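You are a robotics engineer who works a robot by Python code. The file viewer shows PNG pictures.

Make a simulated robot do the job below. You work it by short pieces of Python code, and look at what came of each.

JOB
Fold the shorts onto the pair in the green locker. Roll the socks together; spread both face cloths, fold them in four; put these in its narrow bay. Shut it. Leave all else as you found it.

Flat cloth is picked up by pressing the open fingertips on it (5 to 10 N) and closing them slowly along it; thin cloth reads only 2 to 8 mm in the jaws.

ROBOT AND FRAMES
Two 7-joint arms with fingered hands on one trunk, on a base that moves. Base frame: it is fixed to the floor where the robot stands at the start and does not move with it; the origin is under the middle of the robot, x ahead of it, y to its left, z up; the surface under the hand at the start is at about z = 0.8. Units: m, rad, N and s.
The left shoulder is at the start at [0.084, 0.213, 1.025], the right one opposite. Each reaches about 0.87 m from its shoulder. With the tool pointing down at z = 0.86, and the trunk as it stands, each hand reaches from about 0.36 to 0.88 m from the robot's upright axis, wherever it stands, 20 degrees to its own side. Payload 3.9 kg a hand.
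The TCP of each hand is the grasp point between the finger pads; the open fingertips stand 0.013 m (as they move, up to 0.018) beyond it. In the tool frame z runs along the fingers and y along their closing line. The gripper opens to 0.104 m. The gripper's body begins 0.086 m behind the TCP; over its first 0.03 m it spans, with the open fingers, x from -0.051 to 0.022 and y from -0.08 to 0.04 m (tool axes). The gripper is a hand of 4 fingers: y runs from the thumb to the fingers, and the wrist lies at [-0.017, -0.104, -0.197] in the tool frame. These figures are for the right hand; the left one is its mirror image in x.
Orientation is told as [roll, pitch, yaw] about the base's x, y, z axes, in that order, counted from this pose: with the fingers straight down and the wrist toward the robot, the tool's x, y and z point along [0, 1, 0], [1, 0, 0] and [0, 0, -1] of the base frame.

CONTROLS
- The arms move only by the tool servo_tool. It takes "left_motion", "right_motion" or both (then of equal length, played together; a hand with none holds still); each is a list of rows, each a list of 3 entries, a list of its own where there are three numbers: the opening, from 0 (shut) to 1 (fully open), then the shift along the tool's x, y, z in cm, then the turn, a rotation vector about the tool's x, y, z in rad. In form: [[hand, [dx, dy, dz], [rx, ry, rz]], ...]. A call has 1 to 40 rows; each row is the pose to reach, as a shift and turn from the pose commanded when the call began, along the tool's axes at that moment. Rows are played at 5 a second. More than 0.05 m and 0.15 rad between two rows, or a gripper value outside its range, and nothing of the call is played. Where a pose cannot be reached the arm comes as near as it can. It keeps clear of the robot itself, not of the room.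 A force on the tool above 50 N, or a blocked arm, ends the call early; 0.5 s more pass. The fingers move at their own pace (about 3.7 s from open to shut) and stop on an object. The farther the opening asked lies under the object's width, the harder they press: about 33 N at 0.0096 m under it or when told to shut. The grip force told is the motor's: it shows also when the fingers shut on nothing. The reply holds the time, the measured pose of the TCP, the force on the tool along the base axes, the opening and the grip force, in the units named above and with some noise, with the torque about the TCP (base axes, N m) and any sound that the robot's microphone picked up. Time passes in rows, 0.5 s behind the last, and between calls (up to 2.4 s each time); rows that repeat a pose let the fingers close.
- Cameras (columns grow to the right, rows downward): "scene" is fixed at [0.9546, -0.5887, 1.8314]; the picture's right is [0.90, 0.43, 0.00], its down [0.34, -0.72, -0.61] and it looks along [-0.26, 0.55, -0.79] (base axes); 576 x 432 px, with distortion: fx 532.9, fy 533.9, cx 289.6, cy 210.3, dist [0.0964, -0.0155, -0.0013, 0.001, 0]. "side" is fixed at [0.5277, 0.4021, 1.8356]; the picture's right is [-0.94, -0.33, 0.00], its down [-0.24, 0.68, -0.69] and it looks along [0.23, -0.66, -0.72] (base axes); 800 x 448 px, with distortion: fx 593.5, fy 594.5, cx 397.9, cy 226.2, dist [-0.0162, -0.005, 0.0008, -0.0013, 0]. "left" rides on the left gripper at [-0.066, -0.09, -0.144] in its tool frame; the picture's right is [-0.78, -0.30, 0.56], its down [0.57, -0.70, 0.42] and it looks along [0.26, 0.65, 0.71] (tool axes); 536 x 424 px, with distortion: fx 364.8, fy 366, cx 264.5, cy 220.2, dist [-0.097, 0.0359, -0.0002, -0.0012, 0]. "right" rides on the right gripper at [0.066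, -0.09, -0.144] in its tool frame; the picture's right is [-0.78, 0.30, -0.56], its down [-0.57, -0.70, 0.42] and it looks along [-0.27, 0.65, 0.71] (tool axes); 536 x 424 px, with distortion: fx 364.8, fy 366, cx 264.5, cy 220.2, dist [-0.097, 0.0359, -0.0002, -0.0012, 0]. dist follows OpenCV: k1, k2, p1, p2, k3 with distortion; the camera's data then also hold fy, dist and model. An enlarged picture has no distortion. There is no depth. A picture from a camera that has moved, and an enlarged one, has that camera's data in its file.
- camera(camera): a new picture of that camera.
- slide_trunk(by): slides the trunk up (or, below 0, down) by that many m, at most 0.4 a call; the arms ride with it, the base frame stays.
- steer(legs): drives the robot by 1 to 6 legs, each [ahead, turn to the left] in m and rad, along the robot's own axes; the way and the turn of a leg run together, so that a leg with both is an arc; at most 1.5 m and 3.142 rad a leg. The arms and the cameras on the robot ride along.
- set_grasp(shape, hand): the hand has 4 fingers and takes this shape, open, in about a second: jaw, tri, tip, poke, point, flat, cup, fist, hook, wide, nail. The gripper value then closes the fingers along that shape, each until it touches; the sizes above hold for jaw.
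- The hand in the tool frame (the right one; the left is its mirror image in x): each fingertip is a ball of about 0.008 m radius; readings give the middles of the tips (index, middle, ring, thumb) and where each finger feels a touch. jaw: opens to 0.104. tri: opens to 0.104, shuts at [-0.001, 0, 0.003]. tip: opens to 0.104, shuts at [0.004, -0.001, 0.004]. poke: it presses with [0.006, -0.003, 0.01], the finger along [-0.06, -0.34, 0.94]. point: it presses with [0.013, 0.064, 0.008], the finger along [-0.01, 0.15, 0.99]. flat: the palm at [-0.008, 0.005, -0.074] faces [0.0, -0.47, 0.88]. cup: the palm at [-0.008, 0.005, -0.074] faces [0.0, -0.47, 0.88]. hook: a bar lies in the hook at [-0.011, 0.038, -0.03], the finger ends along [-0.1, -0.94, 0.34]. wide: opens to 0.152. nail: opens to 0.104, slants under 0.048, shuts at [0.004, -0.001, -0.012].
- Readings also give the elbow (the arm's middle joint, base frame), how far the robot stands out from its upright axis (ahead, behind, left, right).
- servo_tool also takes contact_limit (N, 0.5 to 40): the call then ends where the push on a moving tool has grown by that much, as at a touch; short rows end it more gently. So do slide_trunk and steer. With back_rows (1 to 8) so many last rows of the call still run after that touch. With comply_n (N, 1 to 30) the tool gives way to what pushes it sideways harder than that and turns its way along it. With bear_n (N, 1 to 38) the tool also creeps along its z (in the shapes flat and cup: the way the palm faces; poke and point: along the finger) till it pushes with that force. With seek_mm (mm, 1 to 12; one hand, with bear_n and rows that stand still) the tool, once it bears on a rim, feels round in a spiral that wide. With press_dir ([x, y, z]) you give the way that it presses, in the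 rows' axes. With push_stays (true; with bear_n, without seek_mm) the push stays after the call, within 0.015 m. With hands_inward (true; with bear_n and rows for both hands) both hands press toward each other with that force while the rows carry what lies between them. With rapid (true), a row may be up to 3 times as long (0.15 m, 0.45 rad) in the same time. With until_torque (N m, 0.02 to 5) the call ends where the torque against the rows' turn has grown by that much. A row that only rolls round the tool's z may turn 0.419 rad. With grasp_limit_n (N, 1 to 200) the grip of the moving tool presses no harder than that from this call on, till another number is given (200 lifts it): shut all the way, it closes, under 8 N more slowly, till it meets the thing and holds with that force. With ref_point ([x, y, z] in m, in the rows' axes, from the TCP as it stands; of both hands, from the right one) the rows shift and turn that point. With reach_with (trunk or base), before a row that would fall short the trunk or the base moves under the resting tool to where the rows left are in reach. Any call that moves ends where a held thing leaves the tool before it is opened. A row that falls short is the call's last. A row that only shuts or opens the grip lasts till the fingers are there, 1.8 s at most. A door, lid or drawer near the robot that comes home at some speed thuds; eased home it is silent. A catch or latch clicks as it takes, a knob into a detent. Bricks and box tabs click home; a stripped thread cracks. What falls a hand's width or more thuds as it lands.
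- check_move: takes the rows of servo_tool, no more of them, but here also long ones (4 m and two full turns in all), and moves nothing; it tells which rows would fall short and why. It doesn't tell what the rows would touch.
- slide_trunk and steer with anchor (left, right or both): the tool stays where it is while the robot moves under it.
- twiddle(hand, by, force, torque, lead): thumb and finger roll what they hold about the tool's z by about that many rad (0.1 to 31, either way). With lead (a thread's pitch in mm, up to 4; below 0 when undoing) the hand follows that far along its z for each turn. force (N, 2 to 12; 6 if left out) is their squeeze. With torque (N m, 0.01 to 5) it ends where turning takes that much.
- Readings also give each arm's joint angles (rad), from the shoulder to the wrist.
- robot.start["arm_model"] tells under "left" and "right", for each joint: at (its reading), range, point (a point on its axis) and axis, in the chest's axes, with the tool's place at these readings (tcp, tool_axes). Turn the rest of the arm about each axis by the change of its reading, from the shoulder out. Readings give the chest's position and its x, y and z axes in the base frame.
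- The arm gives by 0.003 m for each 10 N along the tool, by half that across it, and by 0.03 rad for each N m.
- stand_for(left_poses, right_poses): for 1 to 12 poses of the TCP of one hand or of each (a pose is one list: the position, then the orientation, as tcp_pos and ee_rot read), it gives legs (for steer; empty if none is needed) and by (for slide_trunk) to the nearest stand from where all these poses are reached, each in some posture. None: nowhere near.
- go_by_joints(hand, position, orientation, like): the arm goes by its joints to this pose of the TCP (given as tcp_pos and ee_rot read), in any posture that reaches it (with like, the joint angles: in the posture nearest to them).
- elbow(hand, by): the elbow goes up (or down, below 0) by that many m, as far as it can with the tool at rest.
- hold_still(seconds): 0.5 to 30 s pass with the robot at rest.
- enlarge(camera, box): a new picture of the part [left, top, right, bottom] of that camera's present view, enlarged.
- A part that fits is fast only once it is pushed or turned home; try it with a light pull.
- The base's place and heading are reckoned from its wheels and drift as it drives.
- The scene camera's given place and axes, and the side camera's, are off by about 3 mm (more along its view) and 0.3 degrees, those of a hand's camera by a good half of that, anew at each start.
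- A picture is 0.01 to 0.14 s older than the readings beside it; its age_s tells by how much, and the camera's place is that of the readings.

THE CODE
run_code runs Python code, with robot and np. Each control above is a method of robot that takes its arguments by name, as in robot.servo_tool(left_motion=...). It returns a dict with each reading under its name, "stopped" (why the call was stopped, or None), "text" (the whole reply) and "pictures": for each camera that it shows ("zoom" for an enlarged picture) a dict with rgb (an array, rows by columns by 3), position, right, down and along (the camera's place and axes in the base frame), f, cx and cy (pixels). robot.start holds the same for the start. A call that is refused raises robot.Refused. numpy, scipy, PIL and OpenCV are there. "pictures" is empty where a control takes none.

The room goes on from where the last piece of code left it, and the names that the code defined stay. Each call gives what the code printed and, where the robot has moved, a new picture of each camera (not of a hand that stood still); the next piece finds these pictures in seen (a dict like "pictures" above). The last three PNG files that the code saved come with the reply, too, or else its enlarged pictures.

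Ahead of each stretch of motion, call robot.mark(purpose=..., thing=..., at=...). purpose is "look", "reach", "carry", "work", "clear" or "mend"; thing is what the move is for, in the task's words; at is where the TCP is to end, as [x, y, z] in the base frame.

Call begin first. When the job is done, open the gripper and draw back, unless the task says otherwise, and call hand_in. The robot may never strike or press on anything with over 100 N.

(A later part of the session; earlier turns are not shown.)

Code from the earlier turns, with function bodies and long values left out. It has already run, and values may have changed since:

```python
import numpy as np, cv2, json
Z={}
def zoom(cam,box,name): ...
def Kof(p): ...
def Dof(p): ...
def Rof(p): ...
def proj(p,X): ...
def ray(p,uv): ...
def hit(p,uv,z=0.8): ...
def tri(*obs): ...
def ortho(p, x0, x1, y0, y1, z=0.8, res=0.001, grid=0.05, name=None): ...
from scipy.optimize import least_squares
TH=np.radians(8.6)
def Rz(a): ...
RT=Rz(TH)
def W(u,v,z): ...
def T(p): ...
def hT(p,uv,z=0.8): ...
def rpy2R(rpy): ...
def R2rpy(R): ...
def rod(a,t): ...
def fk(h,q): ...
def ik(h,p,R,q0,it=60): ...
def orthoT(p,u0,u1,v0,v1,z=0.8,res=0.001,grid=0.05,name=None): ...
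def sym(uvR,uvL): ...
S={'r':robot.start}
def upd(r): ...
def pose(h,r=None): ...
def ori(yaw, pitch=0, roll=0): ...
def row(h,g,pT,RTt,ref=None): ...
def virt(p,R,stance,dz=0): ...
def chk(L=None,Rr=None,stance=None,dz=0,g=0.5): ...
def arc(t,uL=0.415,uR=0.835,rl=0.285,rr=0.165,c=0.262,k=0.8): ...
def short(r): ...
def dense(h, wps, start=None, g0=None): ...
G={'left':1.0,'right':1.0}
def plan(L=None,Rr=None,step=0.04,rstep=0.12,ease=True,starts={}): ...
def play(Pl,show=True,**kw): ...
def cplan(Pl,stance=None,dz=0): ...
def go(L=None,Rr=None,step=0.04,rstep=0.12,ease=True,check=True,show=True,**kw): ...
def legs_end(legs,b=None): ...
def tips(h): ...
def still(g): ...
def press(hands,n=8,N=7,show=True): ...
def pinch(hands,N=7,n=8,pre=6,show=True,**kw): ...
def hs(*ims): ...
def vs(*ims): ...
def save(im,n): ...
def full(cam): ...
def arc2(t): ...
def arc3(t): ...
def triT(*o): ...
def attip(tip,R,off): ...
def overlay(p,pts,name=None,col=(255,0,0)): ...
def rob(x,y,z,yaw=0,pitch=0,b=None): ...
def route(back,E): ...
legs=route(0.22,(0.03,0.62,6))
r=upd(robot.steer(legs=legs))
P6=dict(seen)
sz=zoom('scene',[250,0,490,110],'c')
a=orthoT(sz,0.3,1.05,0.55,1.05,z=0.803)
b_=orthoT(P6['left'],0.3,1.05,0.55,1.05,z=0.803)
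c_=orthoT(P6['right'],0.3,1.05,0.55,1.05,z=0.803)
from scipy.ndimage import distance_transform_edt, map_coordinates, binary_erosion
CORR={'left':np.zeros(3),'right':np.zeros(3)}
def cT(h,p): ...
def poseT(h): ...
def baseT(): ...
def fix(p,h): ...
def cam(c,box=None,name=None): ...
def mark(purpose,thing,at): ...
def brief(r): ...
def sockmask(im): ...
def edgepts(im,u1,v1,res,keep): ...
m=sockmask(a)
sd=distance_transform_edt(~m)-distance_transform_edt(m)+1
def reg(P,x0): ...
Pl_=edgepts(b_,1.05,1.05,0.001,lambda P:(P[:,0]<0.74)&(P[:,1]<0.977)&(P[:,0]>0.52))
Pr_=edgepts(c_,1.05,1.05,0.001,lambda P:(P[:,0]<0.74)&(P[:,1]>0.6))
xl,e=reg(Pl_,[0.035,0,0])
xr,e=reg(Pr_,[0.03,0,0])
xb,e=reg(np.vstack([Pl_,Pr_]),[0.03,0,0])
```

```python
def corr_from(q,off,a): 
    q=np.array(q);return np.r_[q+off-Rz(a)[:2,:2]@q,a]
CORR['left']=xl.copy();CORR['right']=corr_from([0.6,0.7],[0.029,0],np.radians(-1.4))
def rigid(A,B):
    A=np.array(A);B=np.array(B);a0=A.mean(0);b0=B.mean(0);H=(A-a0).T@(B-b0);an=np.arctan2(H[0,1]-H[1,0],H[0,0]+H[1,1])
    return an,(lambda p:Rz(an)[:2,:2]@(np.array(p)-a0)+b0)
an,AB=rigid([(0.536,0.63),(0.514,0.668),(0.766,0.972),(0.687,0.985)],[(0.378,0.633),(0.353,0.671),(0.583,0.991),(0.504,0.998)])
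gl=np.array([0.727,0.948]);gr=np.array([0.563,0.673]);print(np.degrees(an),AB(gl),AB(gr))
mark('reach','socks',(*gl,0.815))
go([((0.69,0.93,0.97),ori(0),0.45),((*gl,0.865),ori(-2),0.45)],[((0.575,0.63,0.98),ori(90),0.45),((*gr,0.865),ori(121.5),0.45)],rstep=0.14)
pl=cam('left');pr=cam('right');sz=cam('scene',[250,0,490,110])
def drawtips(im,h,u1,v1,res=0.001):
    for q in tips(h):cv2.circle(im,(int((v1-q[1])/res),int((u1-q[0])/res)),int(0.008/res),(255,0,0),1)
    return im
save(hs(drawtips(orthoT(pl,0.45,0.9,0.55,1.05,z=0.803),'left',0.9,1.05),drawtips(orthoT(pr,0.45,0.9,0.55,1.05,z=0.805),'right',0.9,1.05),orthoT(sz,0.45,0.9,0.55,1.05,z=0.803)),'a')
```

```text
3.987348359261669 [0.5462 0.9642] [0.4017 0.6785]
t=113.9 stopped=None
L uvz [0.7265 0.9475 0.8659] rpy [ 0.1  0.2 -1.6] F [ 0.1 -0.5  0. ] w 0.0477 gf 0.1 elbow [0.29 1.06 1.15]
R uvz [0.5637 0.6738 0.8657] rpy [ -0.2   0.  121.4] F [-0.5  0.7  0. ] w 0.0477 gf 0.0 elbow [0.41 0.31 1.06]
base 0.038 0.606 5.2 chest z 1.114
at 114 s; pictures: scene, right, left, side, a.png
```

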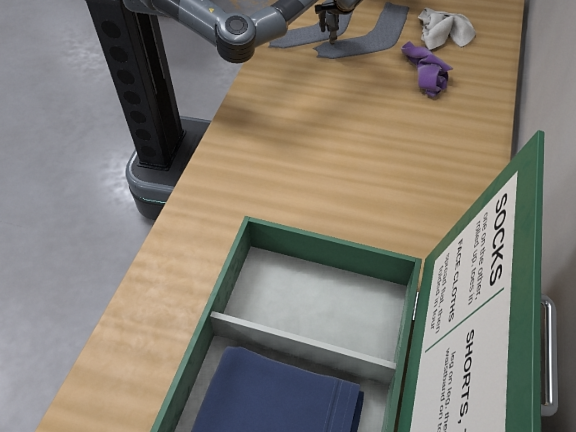

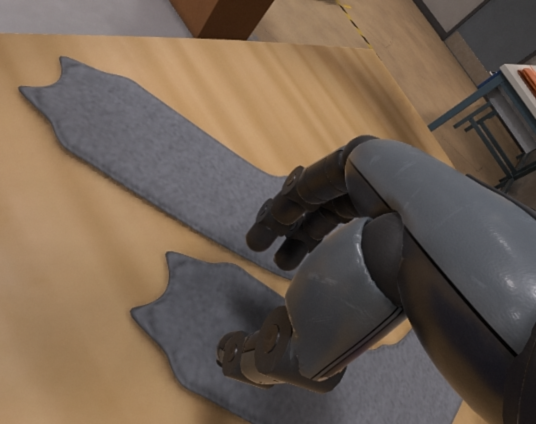

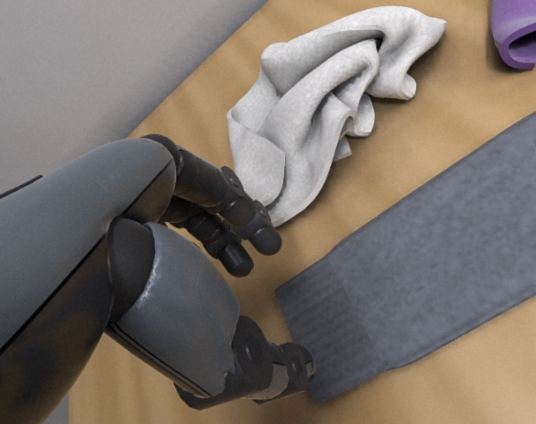

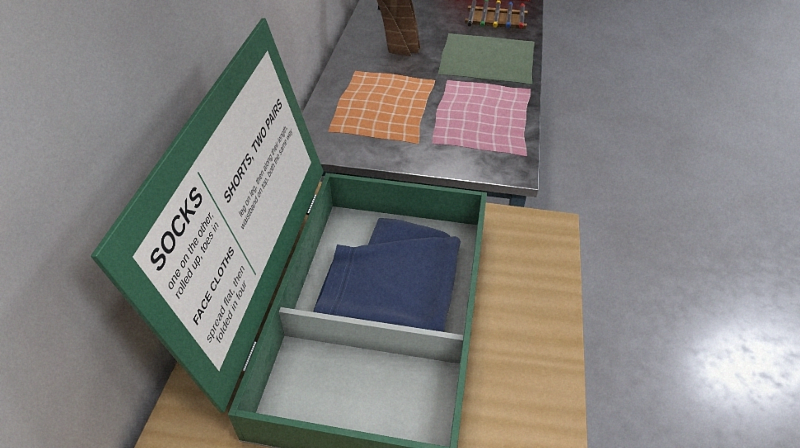

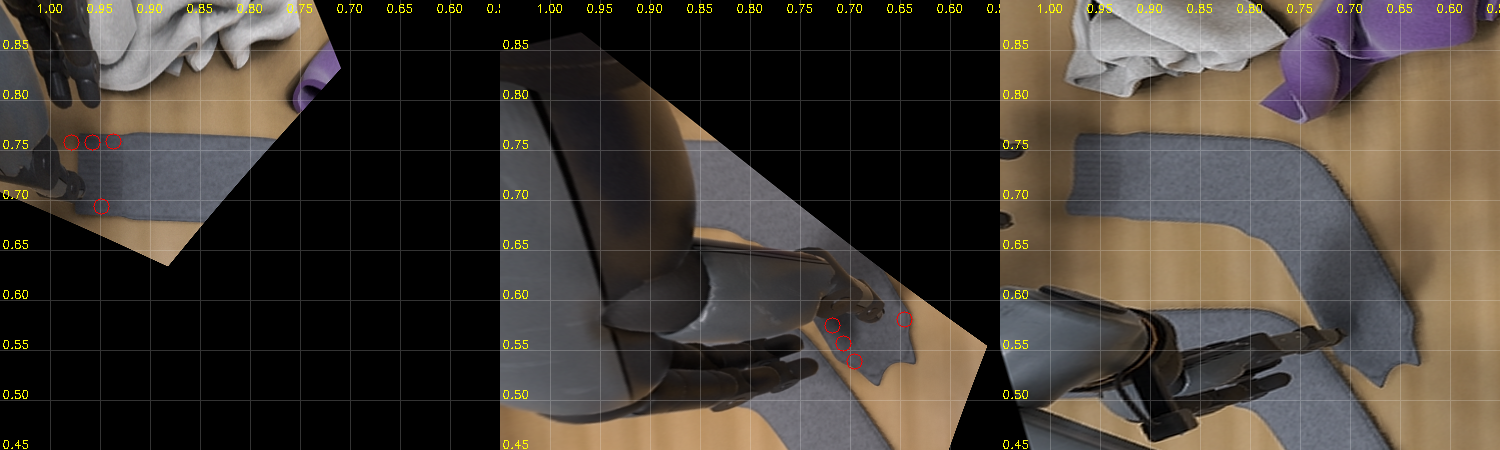

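```python
go([((*gl,0.821),ori(-2),0.45)],[((*gr,0.825),ori(121.5),0.45)],step=0.025,show=False)
mark('work','socks',(*gl,0.815))
pinch(['left','right'],N=6,pre=5,n=8)
tl=AB(gl);tr=AB(gr);d=(tr-tl)/np.linalg.norm(tr-tl)*0.003
mark('carry','socks',(*tl,0.825))
def mix(a,b,f,z): return np.r_[a+(b-a)*f,z]
FZ=[(0.0,0.85),(0.1,0.90),(0.45,0.925),(0.72,0.905)]
go([(mix(gl+d,tl+d,f,z),ori(-2+4*f),0) for f,z in FZ],[(mix(gr-d,tr-d,f,z+0.003),ori(121.5+4*f),0) for f,z in FZ],step=0.022)
sz=cam('scene',[240,0,440,100],'a')
```

```text
t=120.1 stopped=None
L uvz [0.7274 0.948  0.8123] rpy [ 0.1 -0.6 -2.6] F [-0.5  0.5  6.3] w 0.0063 gf 33.0 elbow [0.3  1.05 1.12]
R uvz [0.5622 0.6723 0.8169] rpy [ -0.2  -0.2 121.4] F [1.  1.  5.6] w 0.0057 gf 33.4 elbow [0.41 0.32 1.03]
base 0.038 0.606 5.2 chest z 1.114
t=122.9 stopped=None
L uvz [0.5958 0.9575 0.9017] rpy [-0.3  0.4  1.3] F [ 0.1 -0.   0.1] w 0.0042 gf 32.9 elbow [0.18 1.11 1.18]
R uvz [0.4486 0.6799 0.9051] rpy [  0.4   0.2 124.3] F [ 0.2  0.4 -0.1] w 0.0048 gf 32.8 elbow [0.4  0.28 1.06]
base 0.038 0.606 5.2 chest z 1.112
at 123 s; pictures: scene, right, left, side, a.png
```

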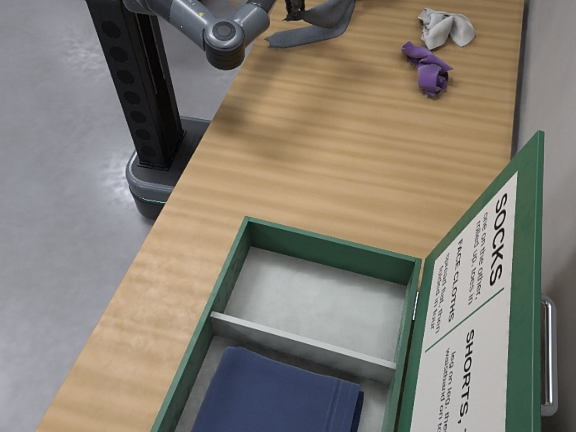

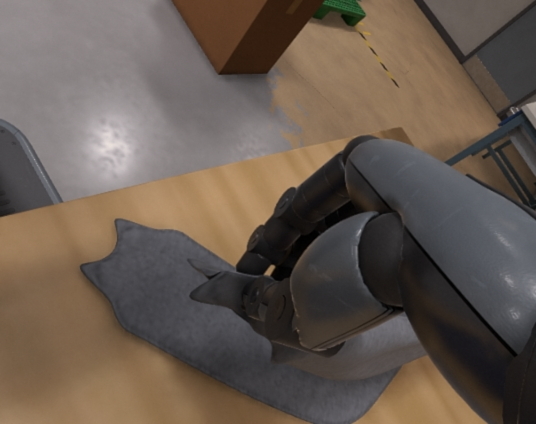

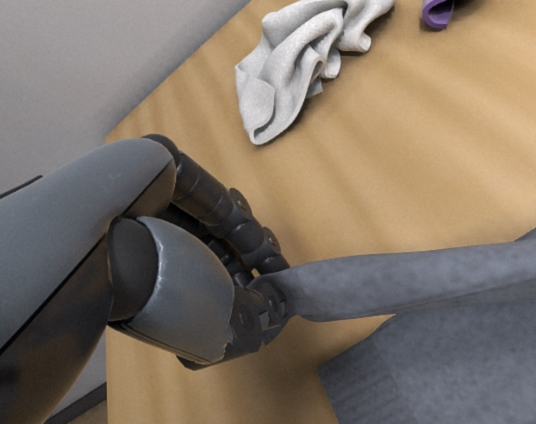

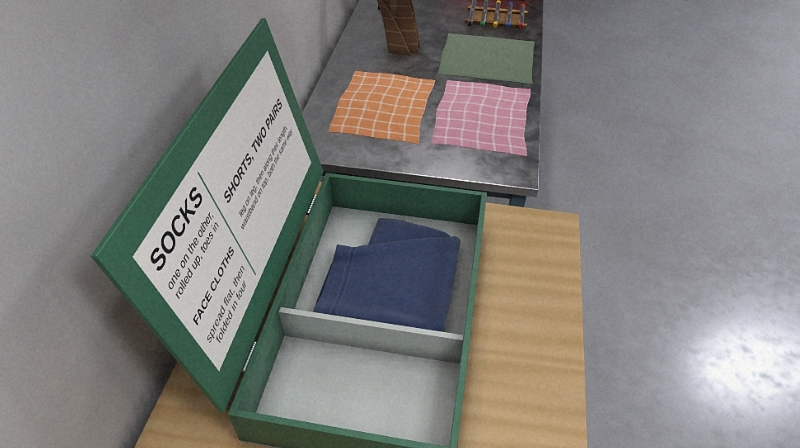

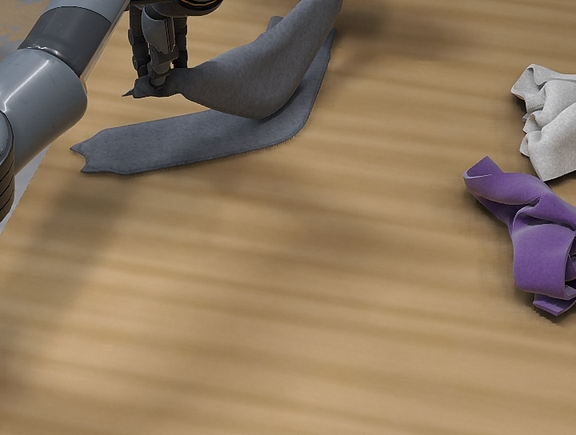

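```python
sz=cam('scene',[260,0,380,70],'a')
orthoT(sz,0.3,0.75,0.55,1.05,z=0.805,res=0.0006,name='b');
```

```text
at 125 s; pictures: a.png, b.png
```

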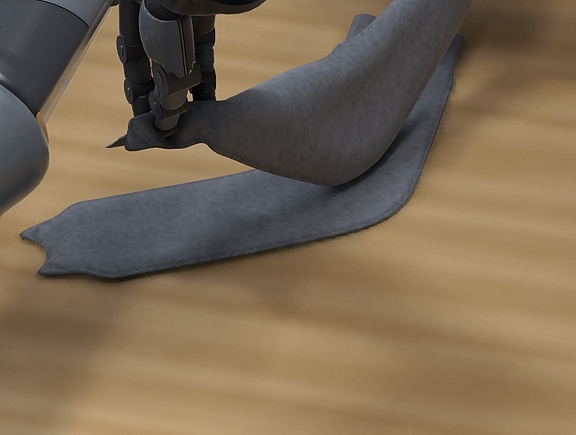

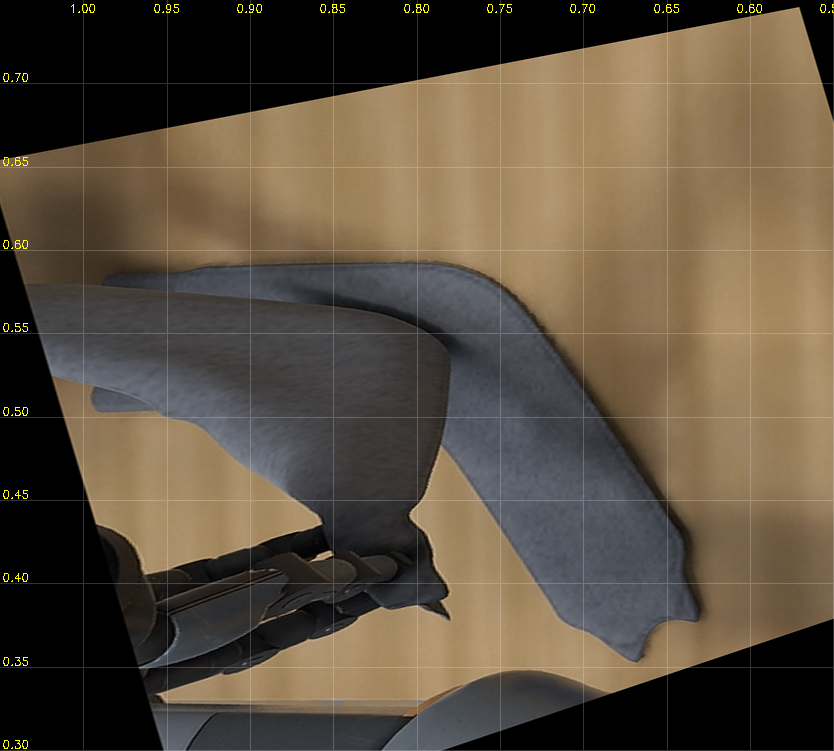

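```python
n=np.array([0.885,-0.465])
OZ=[(0.062,0.917),(0.09,0.915),(0.082,0.90),(0.055,0.88),(0.027,0.855),(0.006,0.833),(0.0,0.824)]
go([(np.r_[tl+d*0.5+n*o,z],ori(2),0) for o,z in OZ],[(np.r_[tr-d*0.5+n*o,z+0.004],ori(125.5),0) for o,z in OZ],step=0.015)
sz=cam('scene',[260,0,380,70],'a')
orthoT(sz,0.3,0.75,0.55,1.05,z=0.805,res=0.0006,name='b');
```

```text
t=131.2 stopped=None
L uvz [0.5451 0.9633 0.8235] rpy [0.2 0.1 1.8] F [ 0.6 -0.3  0.4] w 0.0042 gf 33.3 elbow [0.15 1.12 1.17]
R uvz [0.4024 0.6801 0.8276] rpy [ -0.1  -0.1 125.6] F [0.3 0.7 0.6] w 0.0048 gf 33.0 elbow [0.38 0.26 1.03]
base 0.038 0.606 5.2 chest z 1.111
at 131 s; pictures: scene, right, left, side, a.png, b.png
```

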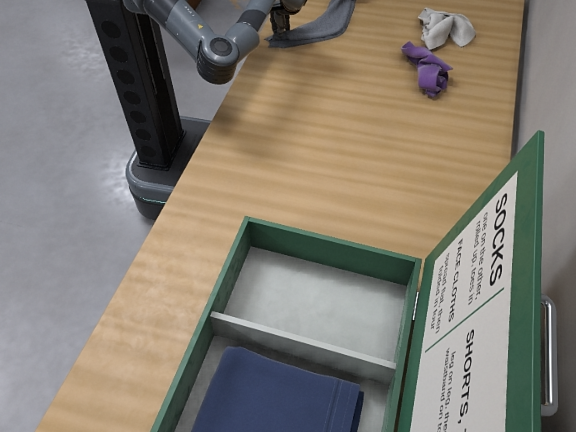

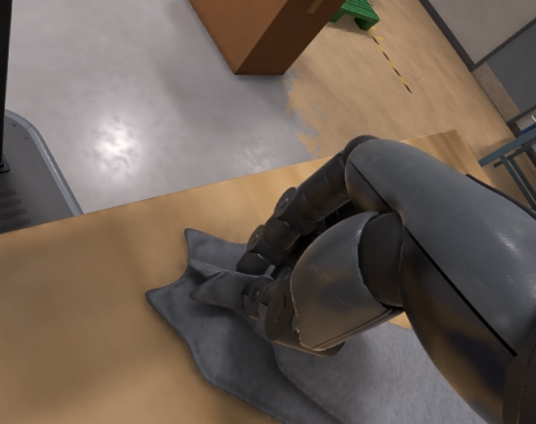

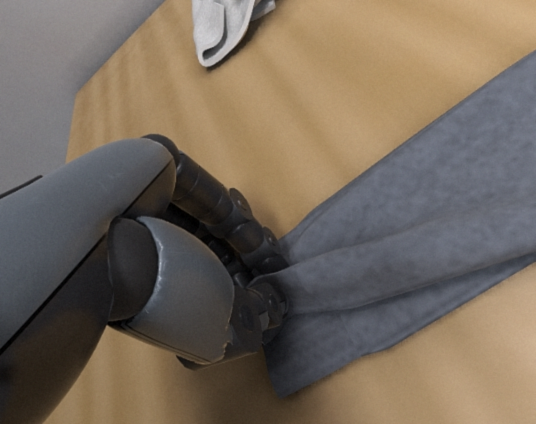

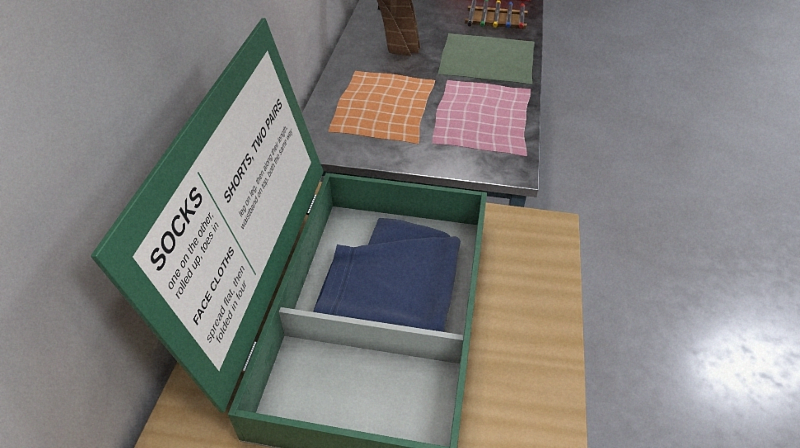

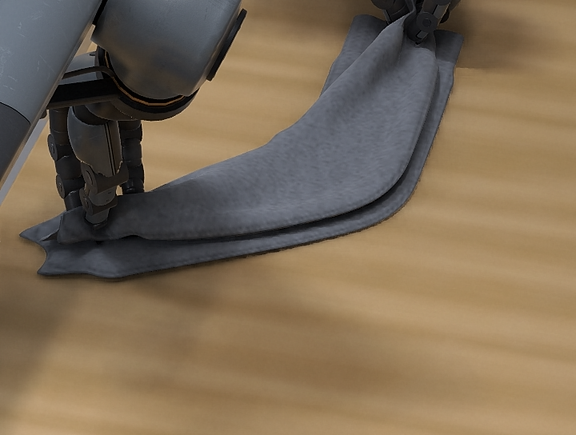

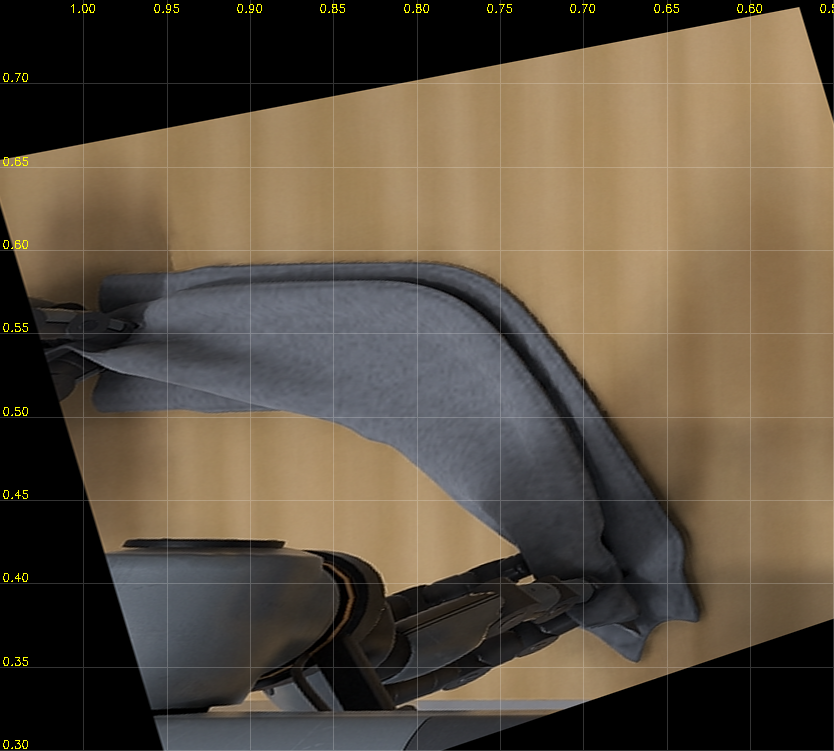

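```python
def spread(hands,g,N=2.5,n=6,pre=3,show=True):
    a={h+'_motion':[still(G[h])]*pre+[still(G[h]+(g-G[h])*(i+1)/n) for i in range(n)]+[still(g)] for h in hands}
    r=upd(robot.servo_tool(**a,bear_n=N))
    for h in hands:G[h]=g
    if show:brief(r)
mark('clear','socks',(*tl,0.95))
spread(['left','right'],0.45)
pl,Rl=poseT('left');pr,Rq=poseT('right')
mark('reach','socks',(0.405,0.685,0.82))
go([(pl+[0,0,0.04],Rl,0.45),((0.53,0.97,0.93),ori(5),0.45),((0.5,0.99,0.98),ori(10),0.45)],[(pr+[0,0,0.035],Rq,0.45),((0.405,0.682,0.875),ori(80),0.5),((0.407,0.685,0.87),ori(36),0.55)],rstep=0.14)
sz=cam('scene',[260,0,380,70],'a')
pr=cam('right')
save(hs(orthoT(sz,0.3,0.7,0.55,1.05,z=0.808,res=0.0008),drawtips(orthoT(pr,0.3,0.7,0.55,1.05,z=0.81,res=0.0008),'right',0.7,1.05,0.0008)),'b')
```

```text
t=135.5 stopped=None
L uvz [0.5458 0.963  0.8156] rpy [ 0.3 -0.1  1.8] F [ 1.3 -0.4  2.3] w 0.0483 gf 0.0 elbow [0.16 1.12 1.16]
R uvz [0.4025 0.68   0.818 ] rpy [ -0.2  -0.2 125.6] F [ 0.4 -0.3  3.4] w 0.0465 gf 0.1 elbow [0.38 0.26 1.02]
base 0.038 0.606 5.2 chest z 1.111
t=138.8 stopped=None
L uvz [0.5001 0.9902 0.9794] rpy [-0.3  0.1  9.9] F [ 0.2 -0.1  0.4] w 0.0468 gf 0.1 elbow [0.06 1.1  1.22]
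R uvz [0.4078 0.685  0.8688] rpy [-0.1  0.1 36. ] F [0.1 0.3 0. ] w 0.0555 gf 0.1 elbow [0.36 0.27 0.98]
base 0.038 0.606 5.2 chest z 1.112
at 139 s; pictures: scene, right, left, side, a.png, b.png
```

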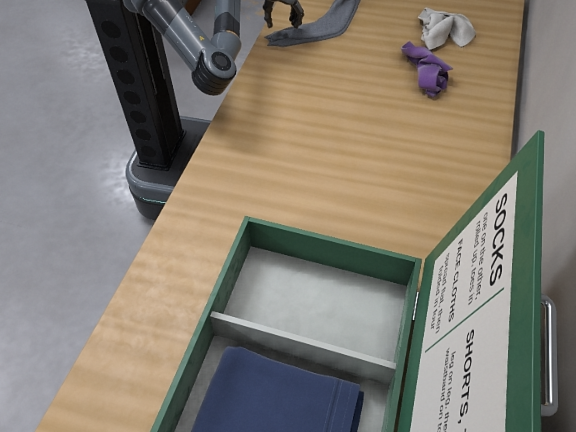

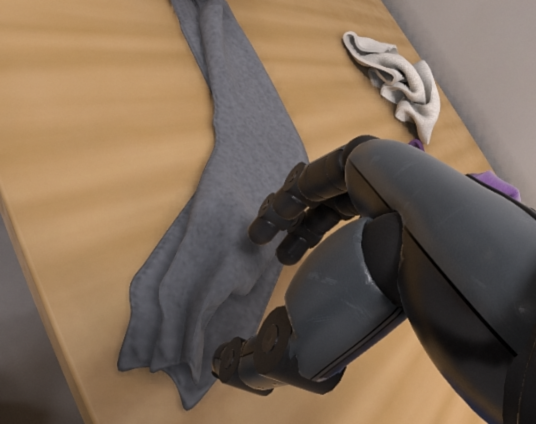

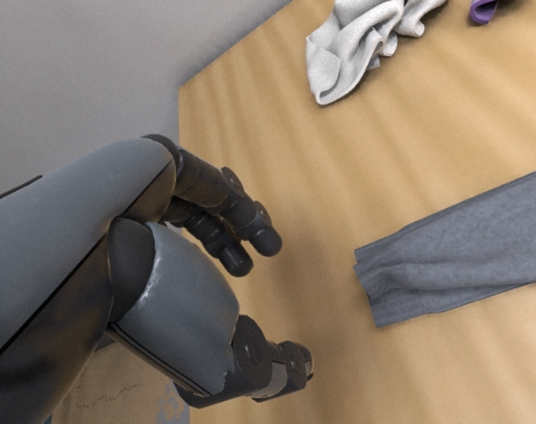

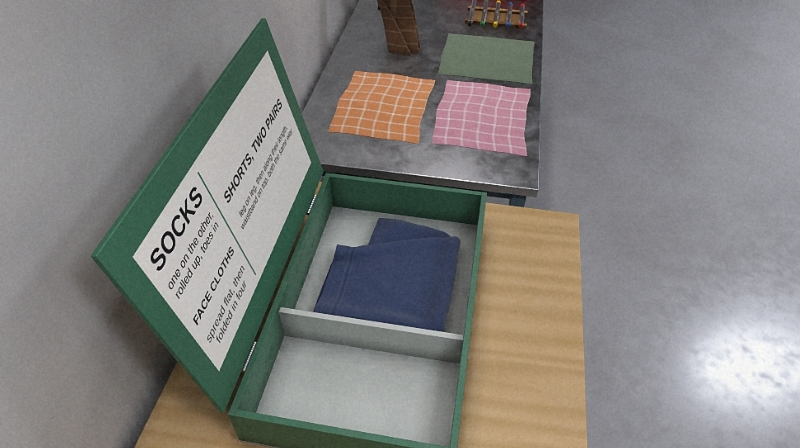

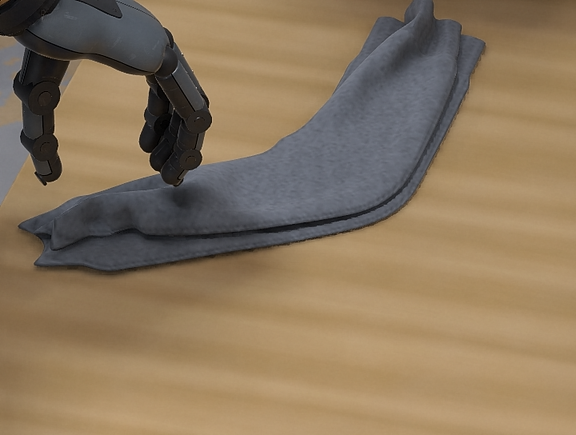

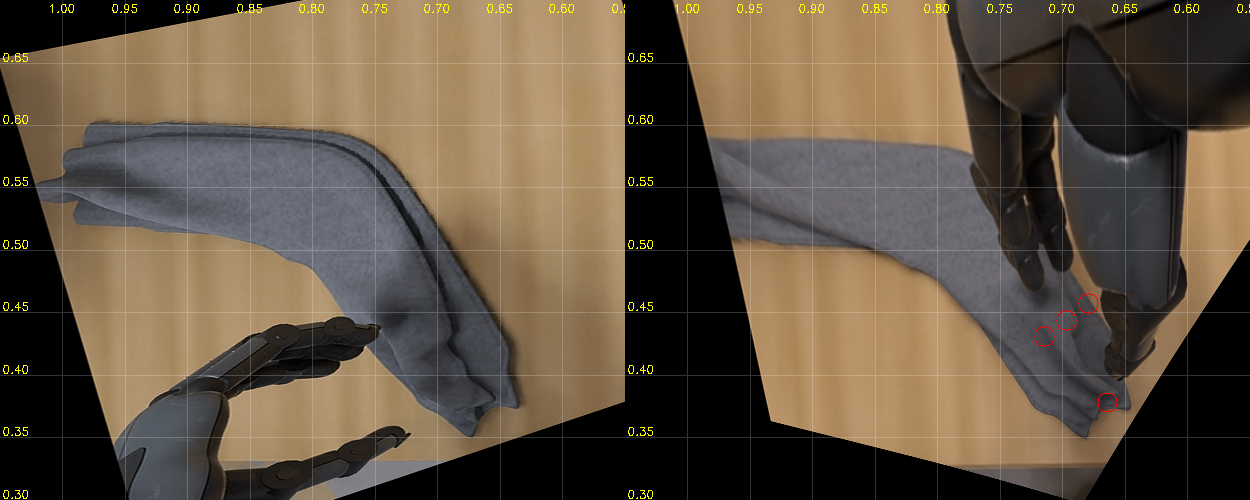

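```python
go(Rr=[((0.413,0.701,0.832),ori(34),0.55)],step=0.025,show=False)
mark('work','socks',(0.413,0.701,0.82))
pinch(['right'],N=7,pre=5,n=9)
mark('work','socks',(0.55,0.45,0.84))
go(Rr=[((0.414,0.699,0.838),ori(34),0),((0.425,0.66,0.848),ori(42),0),((0.48,0.56,0.848),ori(60),0),((0.54,0.47,0.846),ori(72),0)],step=0.025)
sz=cam('scene',[240,10,420,145],'a')
```

```text
t=144.9 stopped=None
L uvz [0.4997 0.9904 0.9795] rpy [-0.3  0.1  9.9] F [0.2 0.2 0.1] w 0.0468 gf 0.1 elbow [0.06 1.1  1.22]
R uvz [0.4125 0.7013 0.8187] rpy [-0.1 -0.3 34.3] F [0.9 1.3 8.1] w 0.0093 gf 33.2 elbow [0.36 0.28 0.96]
base 0.038 0.606 5.2 chest z 1.112
t=148.1 stopped=None
L uvz [0.5002 0.9903 0.9793] rpy [-0.3  0.1  9.9] F [ 0.4 -0.5 -0.2] w 0.0468 gf 0.1 elbow [0.06 1.1  1.22]
R uvz [0.5398 0.4692 0.8428] rpy [ 0.1  0.4 71.7] F [0.1 0.4 0.2] w 0.0078 gf 33.4 elbow [0.27 0.13 1.12]
base 0.038 0.606 5.2 chest z 1.111
at 148 s; pictures: scene, right, side, a.png
```

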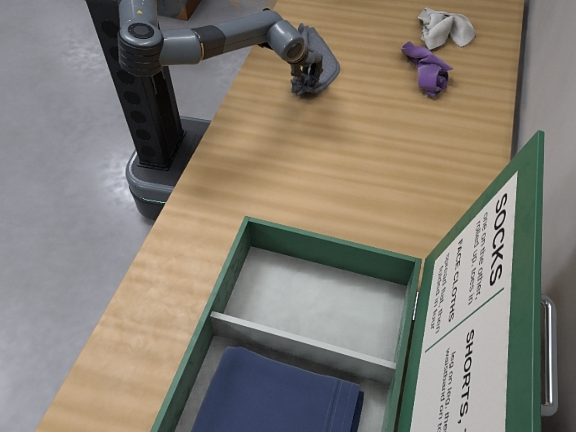

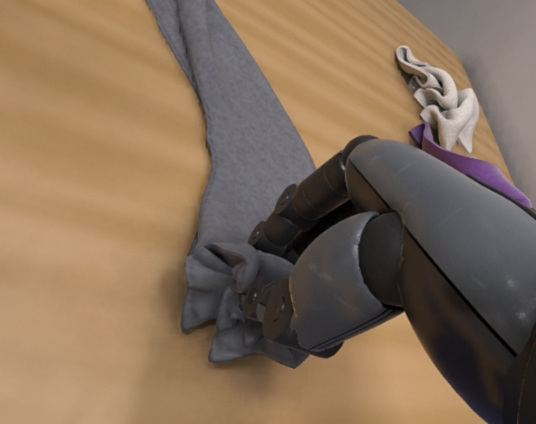

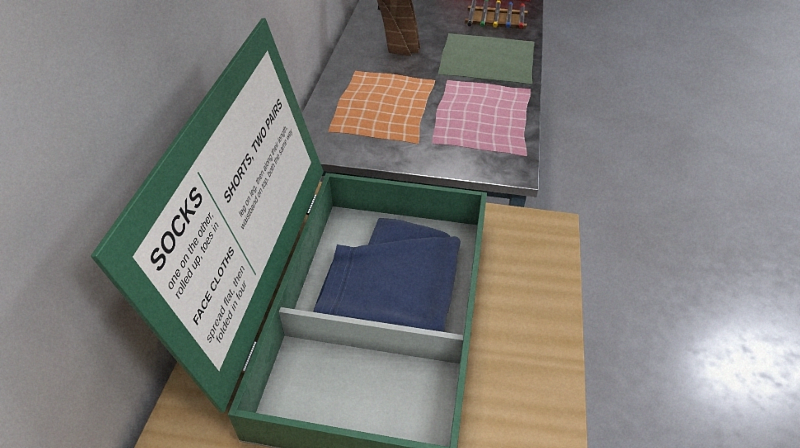

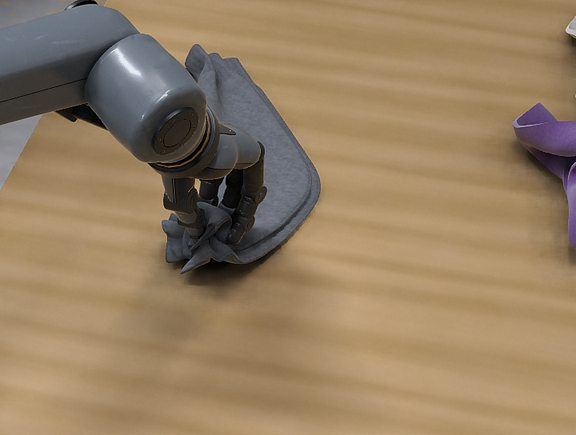

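```python
cam('right',[150,200,350,400],'a');cam('scene',[278,55,348,107],'b')
orthoT(cam('scene',[240,10,420,145]),0.3,0.75,0.35,0.9,z=0.808,res=0.0008,name='c');print(tips('right'))
```

```text
[[0.5367 0.4854 0.8386]
 [0.5543 0.4793 0.8383]
 [0.5707 0.4673 0.841 ]
 [0.5376 0.4669 0.8428]]
at 148 s; pictures: a.png, b.png, c.png
```

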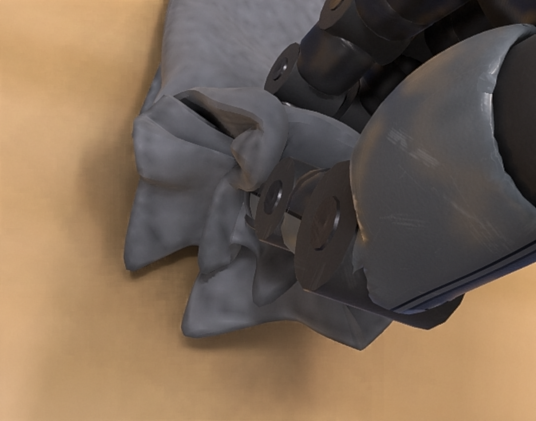

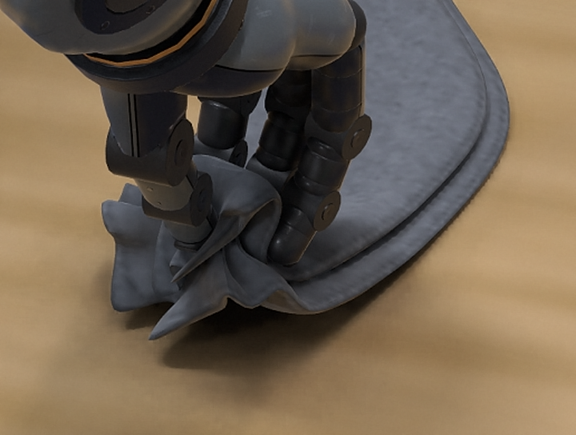

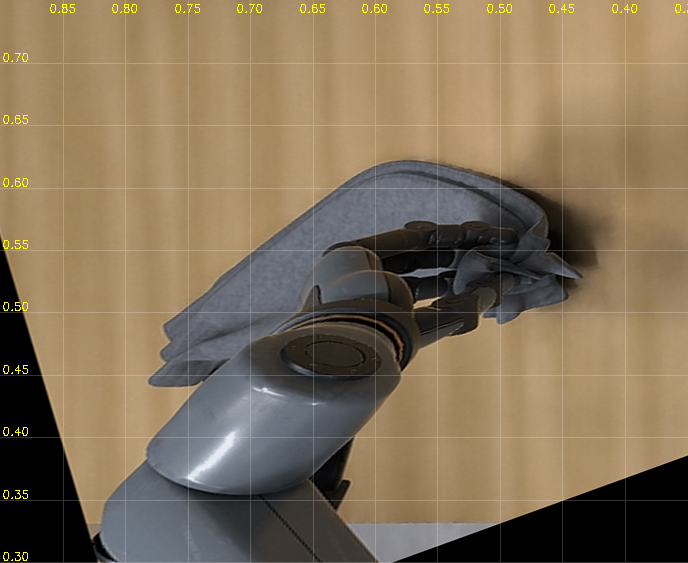

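```python
def yo(g): return 0.008+0.052*g
def rp(c,psi,s,z,pitch,g,ref='tcp',lat=0):
    # pose in the roll's plane: s along the tail from c, height z, of the tcp / fingers / thumb
    R=ori(psi,pitch);d=np.array([np.cos(np.radians(psi)),np.sin(np.radians(psi))])
    p=np.r_[np.array(c)+s*d+lat*np.array([-d[1],d[0]]),z]
    off={'tcp':[0,0,0],'f':[0,yo(g),0.004],'t':[0,-yo(g),0.003]}[ref]
    return (p-R@np.array(off,float),R,g)
def wait(h,n=1,Pl=None):
    return Pl
def playseq(h,parts,show=True,check=True,**kw):
    # parts: list of (waypoints, step, rstep, min_rows); joined into one call
    out=[];start=poseT(h);g0=G[h];Gs=G[h]
    for wps,step,rstep,mr in parts:
        G[h]=g0
        k=1.0
        while True:
            P=plan(wps if h=='left' else None,wps if h=='right' else None,step*k,rstep*k,ease=False,starts={h:start})[h]
            if len(P)>=mr or k<0.02:break
            k*=0.85
        if len(P)<mr: P=[(P[-1][0],P[-1][1],g0+(P[-1][2]-g0)*(i+1)/mr) for i in range(mr)]
        out+=P;start=(P[-1][0],P[-1][1]);g0=P[-1][2]
    G[h]=Gs
    if check:
        c=cplan({h:out})
        if c: raise RuntimeError('not played: '+c)
    return play({h:out},show,**kw)
c=(0.54,0.469);psi=72
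mark('work','socks',(0.52,0.41,0.85))
playseq('right',[([rp(c,psi,0,0.85,-25,0),rp(c,psi,-0.008,0.842,-43,0),rp(c,psi,-0.035,0.833,-43,0)],0.012,0.11,1)])
cam('right',[150,200,350,400],'a');cam('scene',[270,50,360,118],'b');
```

```text
t=150.6 stopped=None
L uvz [0.5001 0.9902 0.9793] rpy [-0.3  0.1  9.9] F [ 0.2 -0.5  0.3] w 0.0468 gf 0.0 elbow [0.06 1.1  1.22]
R uvz [0.5284 0.4349 0.8325] rpy [ -0.2 -43.1  72.3] F [-0.2  1.1 -0.8] w 0.0066 gf 33.1 elbow [0.16 0.12 1.  ]
base 0.038 0.606 5.2 chest z 1.111
at 151 s; pictures: scene, right, side, a.png, b.png
```

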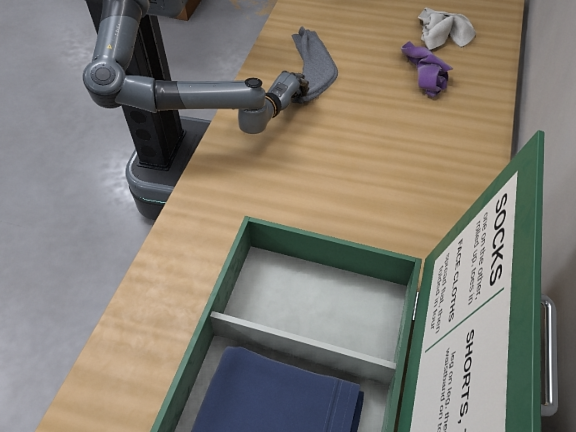

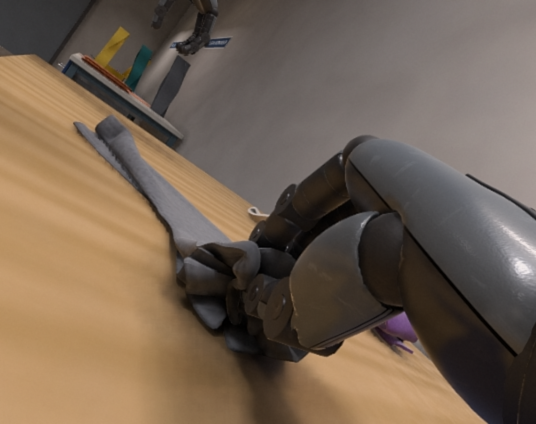

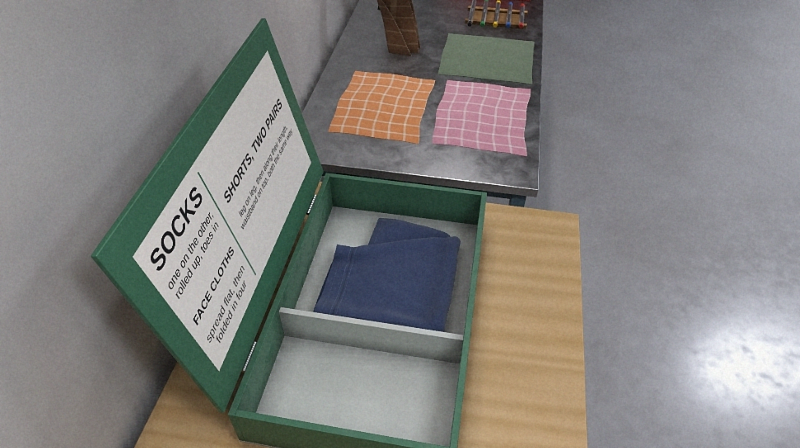

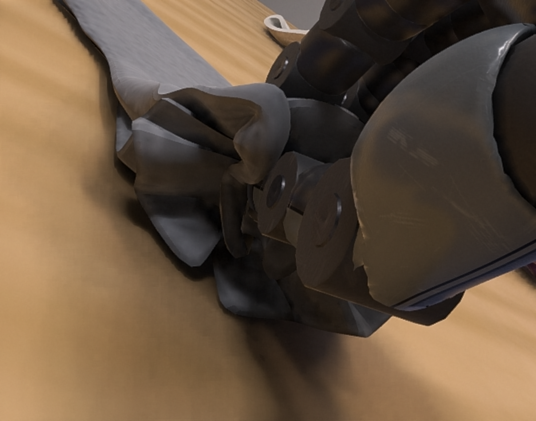

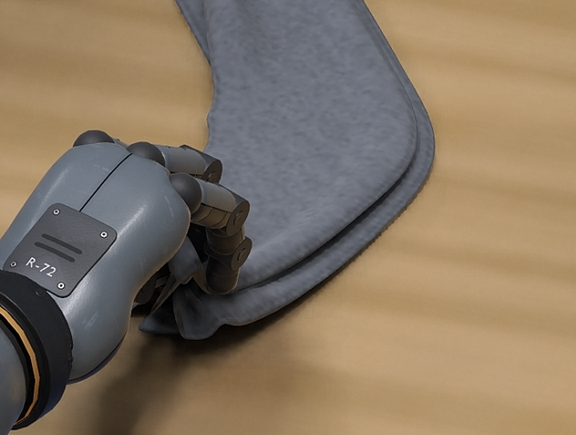

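```python
playseq('right',[([rp(c,psi,-0.06,0.819,-43,0,'t')],0.012,0.11,2),
 ([rp(c,psi,-0.078,0.818,-43,0.28,'t')],0.012,0.11,4),
 ([rp(c,psi,-0.07,0.834,-25,0.28,'f'),rp(c,psi,-0.09,0.829,-8,0.28,'f')],0.012,0.11,1),
 ([rp(c,psi,-0.09,0.86,5,0.4,'f'),rp(c,psi,-0.03,0.875,25,0.6,'f')],0.025,0.13,1)])
def look(box=[265,45,375,128]):
    pr=cam('right',[100,130,370,400],'a');sz=cam('scene',box,'b')
look()
```

```text
t=154.7 stopped=None
L uvz [0.4995 0.9899 0.9798] rpy [-0.3  0.1  9.9] F [ 0.4 -0.3  0.6] w 0.0468 gf 0.1 elbow [0.06 1.1  1.22]
R uvz [0.5209 0.4079 0.8956] rpy [ 0.1 24.9 72.1] F [ 0.3 -0.2  0.5] w 0.0615 gf 0.0 elbow [0.28 0.15 1.08]
base 0.038 0.606 5.2 chest z 1.111
at 155 s; pictures: scene, right, side, a.png, b.png
```

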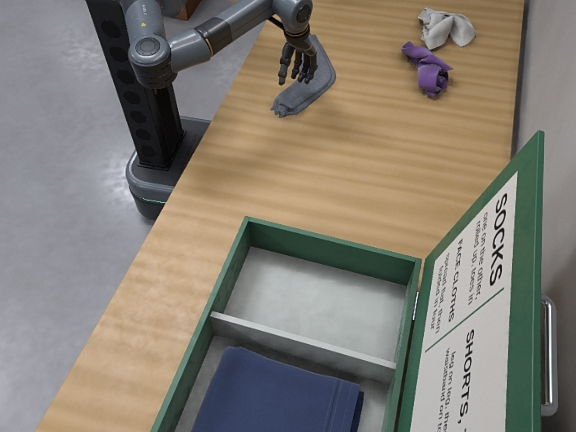

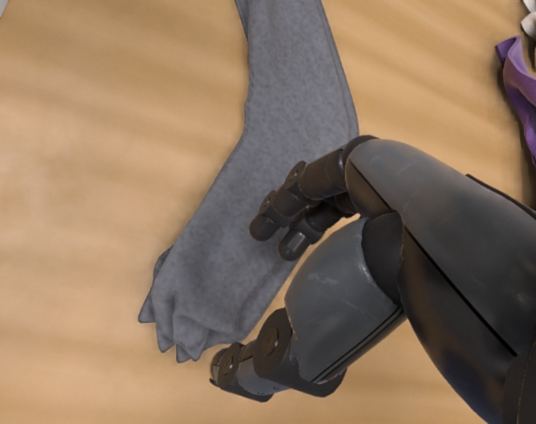

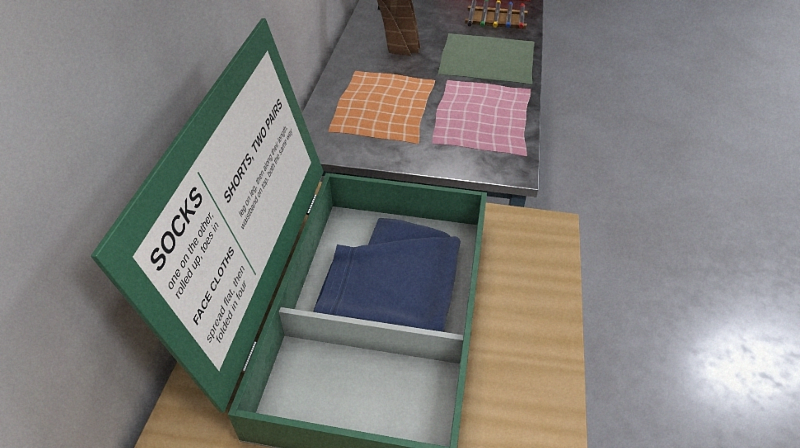

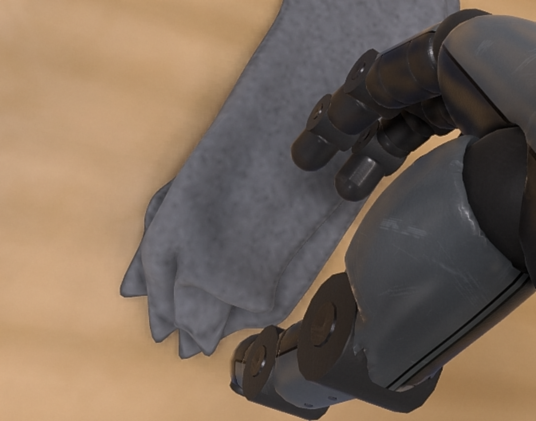

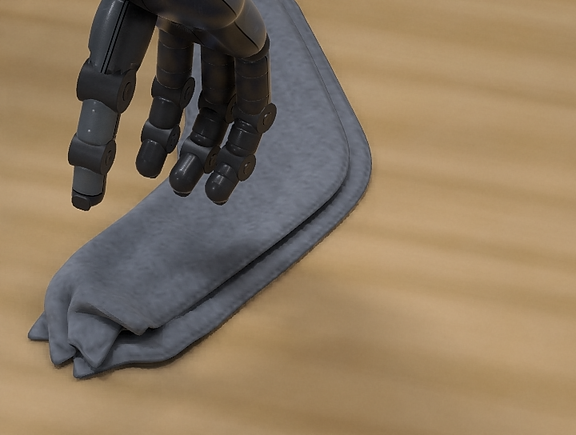

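```python
def maps(u0,u1,v0,v1,z=0.808,res=0.0006,box=[250,30,400,142],h='right',name='c',grid=0.025):
    sz=cam('scene',box);pr=cam(h)
    a=orthoT(sz,u0,u1,v0,v1,z=z,res=res,grid=grid);b=drawtips(orthoT(pr,u0,u1,v0,v1,z=z+0.002,res=res,grid=grid),h,u1,v1,res)
    save(hs(a,b),name)
maps(0.4,0.675,0.3,0.75)
```

```text
at 155 s; pictures: c.png
```

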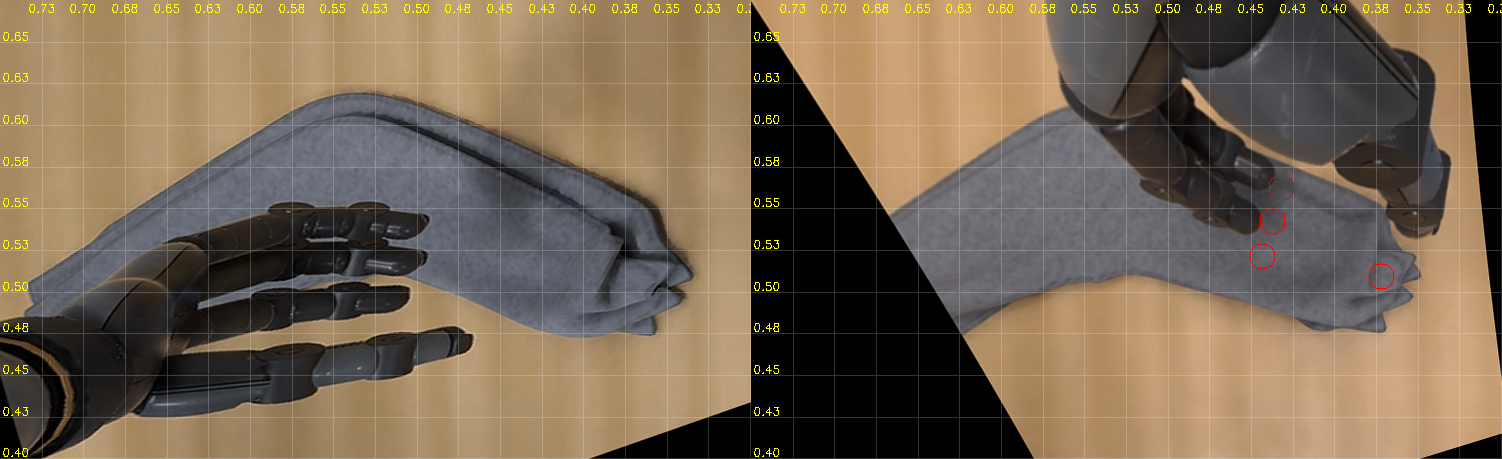

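```python
c=(0.507,0.356);psi=69
mark('reach','socks',(0.512,0.372,0.82))
playseq('right',[([rp(c,psi,-0.006,0.85,0,0.3,'t'),rp(c,psi,-0.006,0.819,-5,0.3,'t')],0.02,0.13,1)],show=False)
mark('work','socks',(0.512,0.372,0.82))
pinch(['right'],N=6,pre=4,n=6)
look()
```

```text
t=159.7 stopped=None
L uvz [0.4995 0.9906 0.9793] rpy [-0.3  0.1  9.9] F [0.2 0.2 0.3] w 0.0468 gf 0.0 elbow [0.06 1.1  1.22]
R uvz [0.514  0.3749 0.8174] rpy [ 0.1 -5.2 69. ] F [0.6 1.9 7. ] w 0.0069 gf 33.4 elbow [0.18 0.11 1.1 ]
base 0.038 0.606 5.2 chest z 1.111
at 160 s; pictures: scene, right, side, a.png, b.png
```

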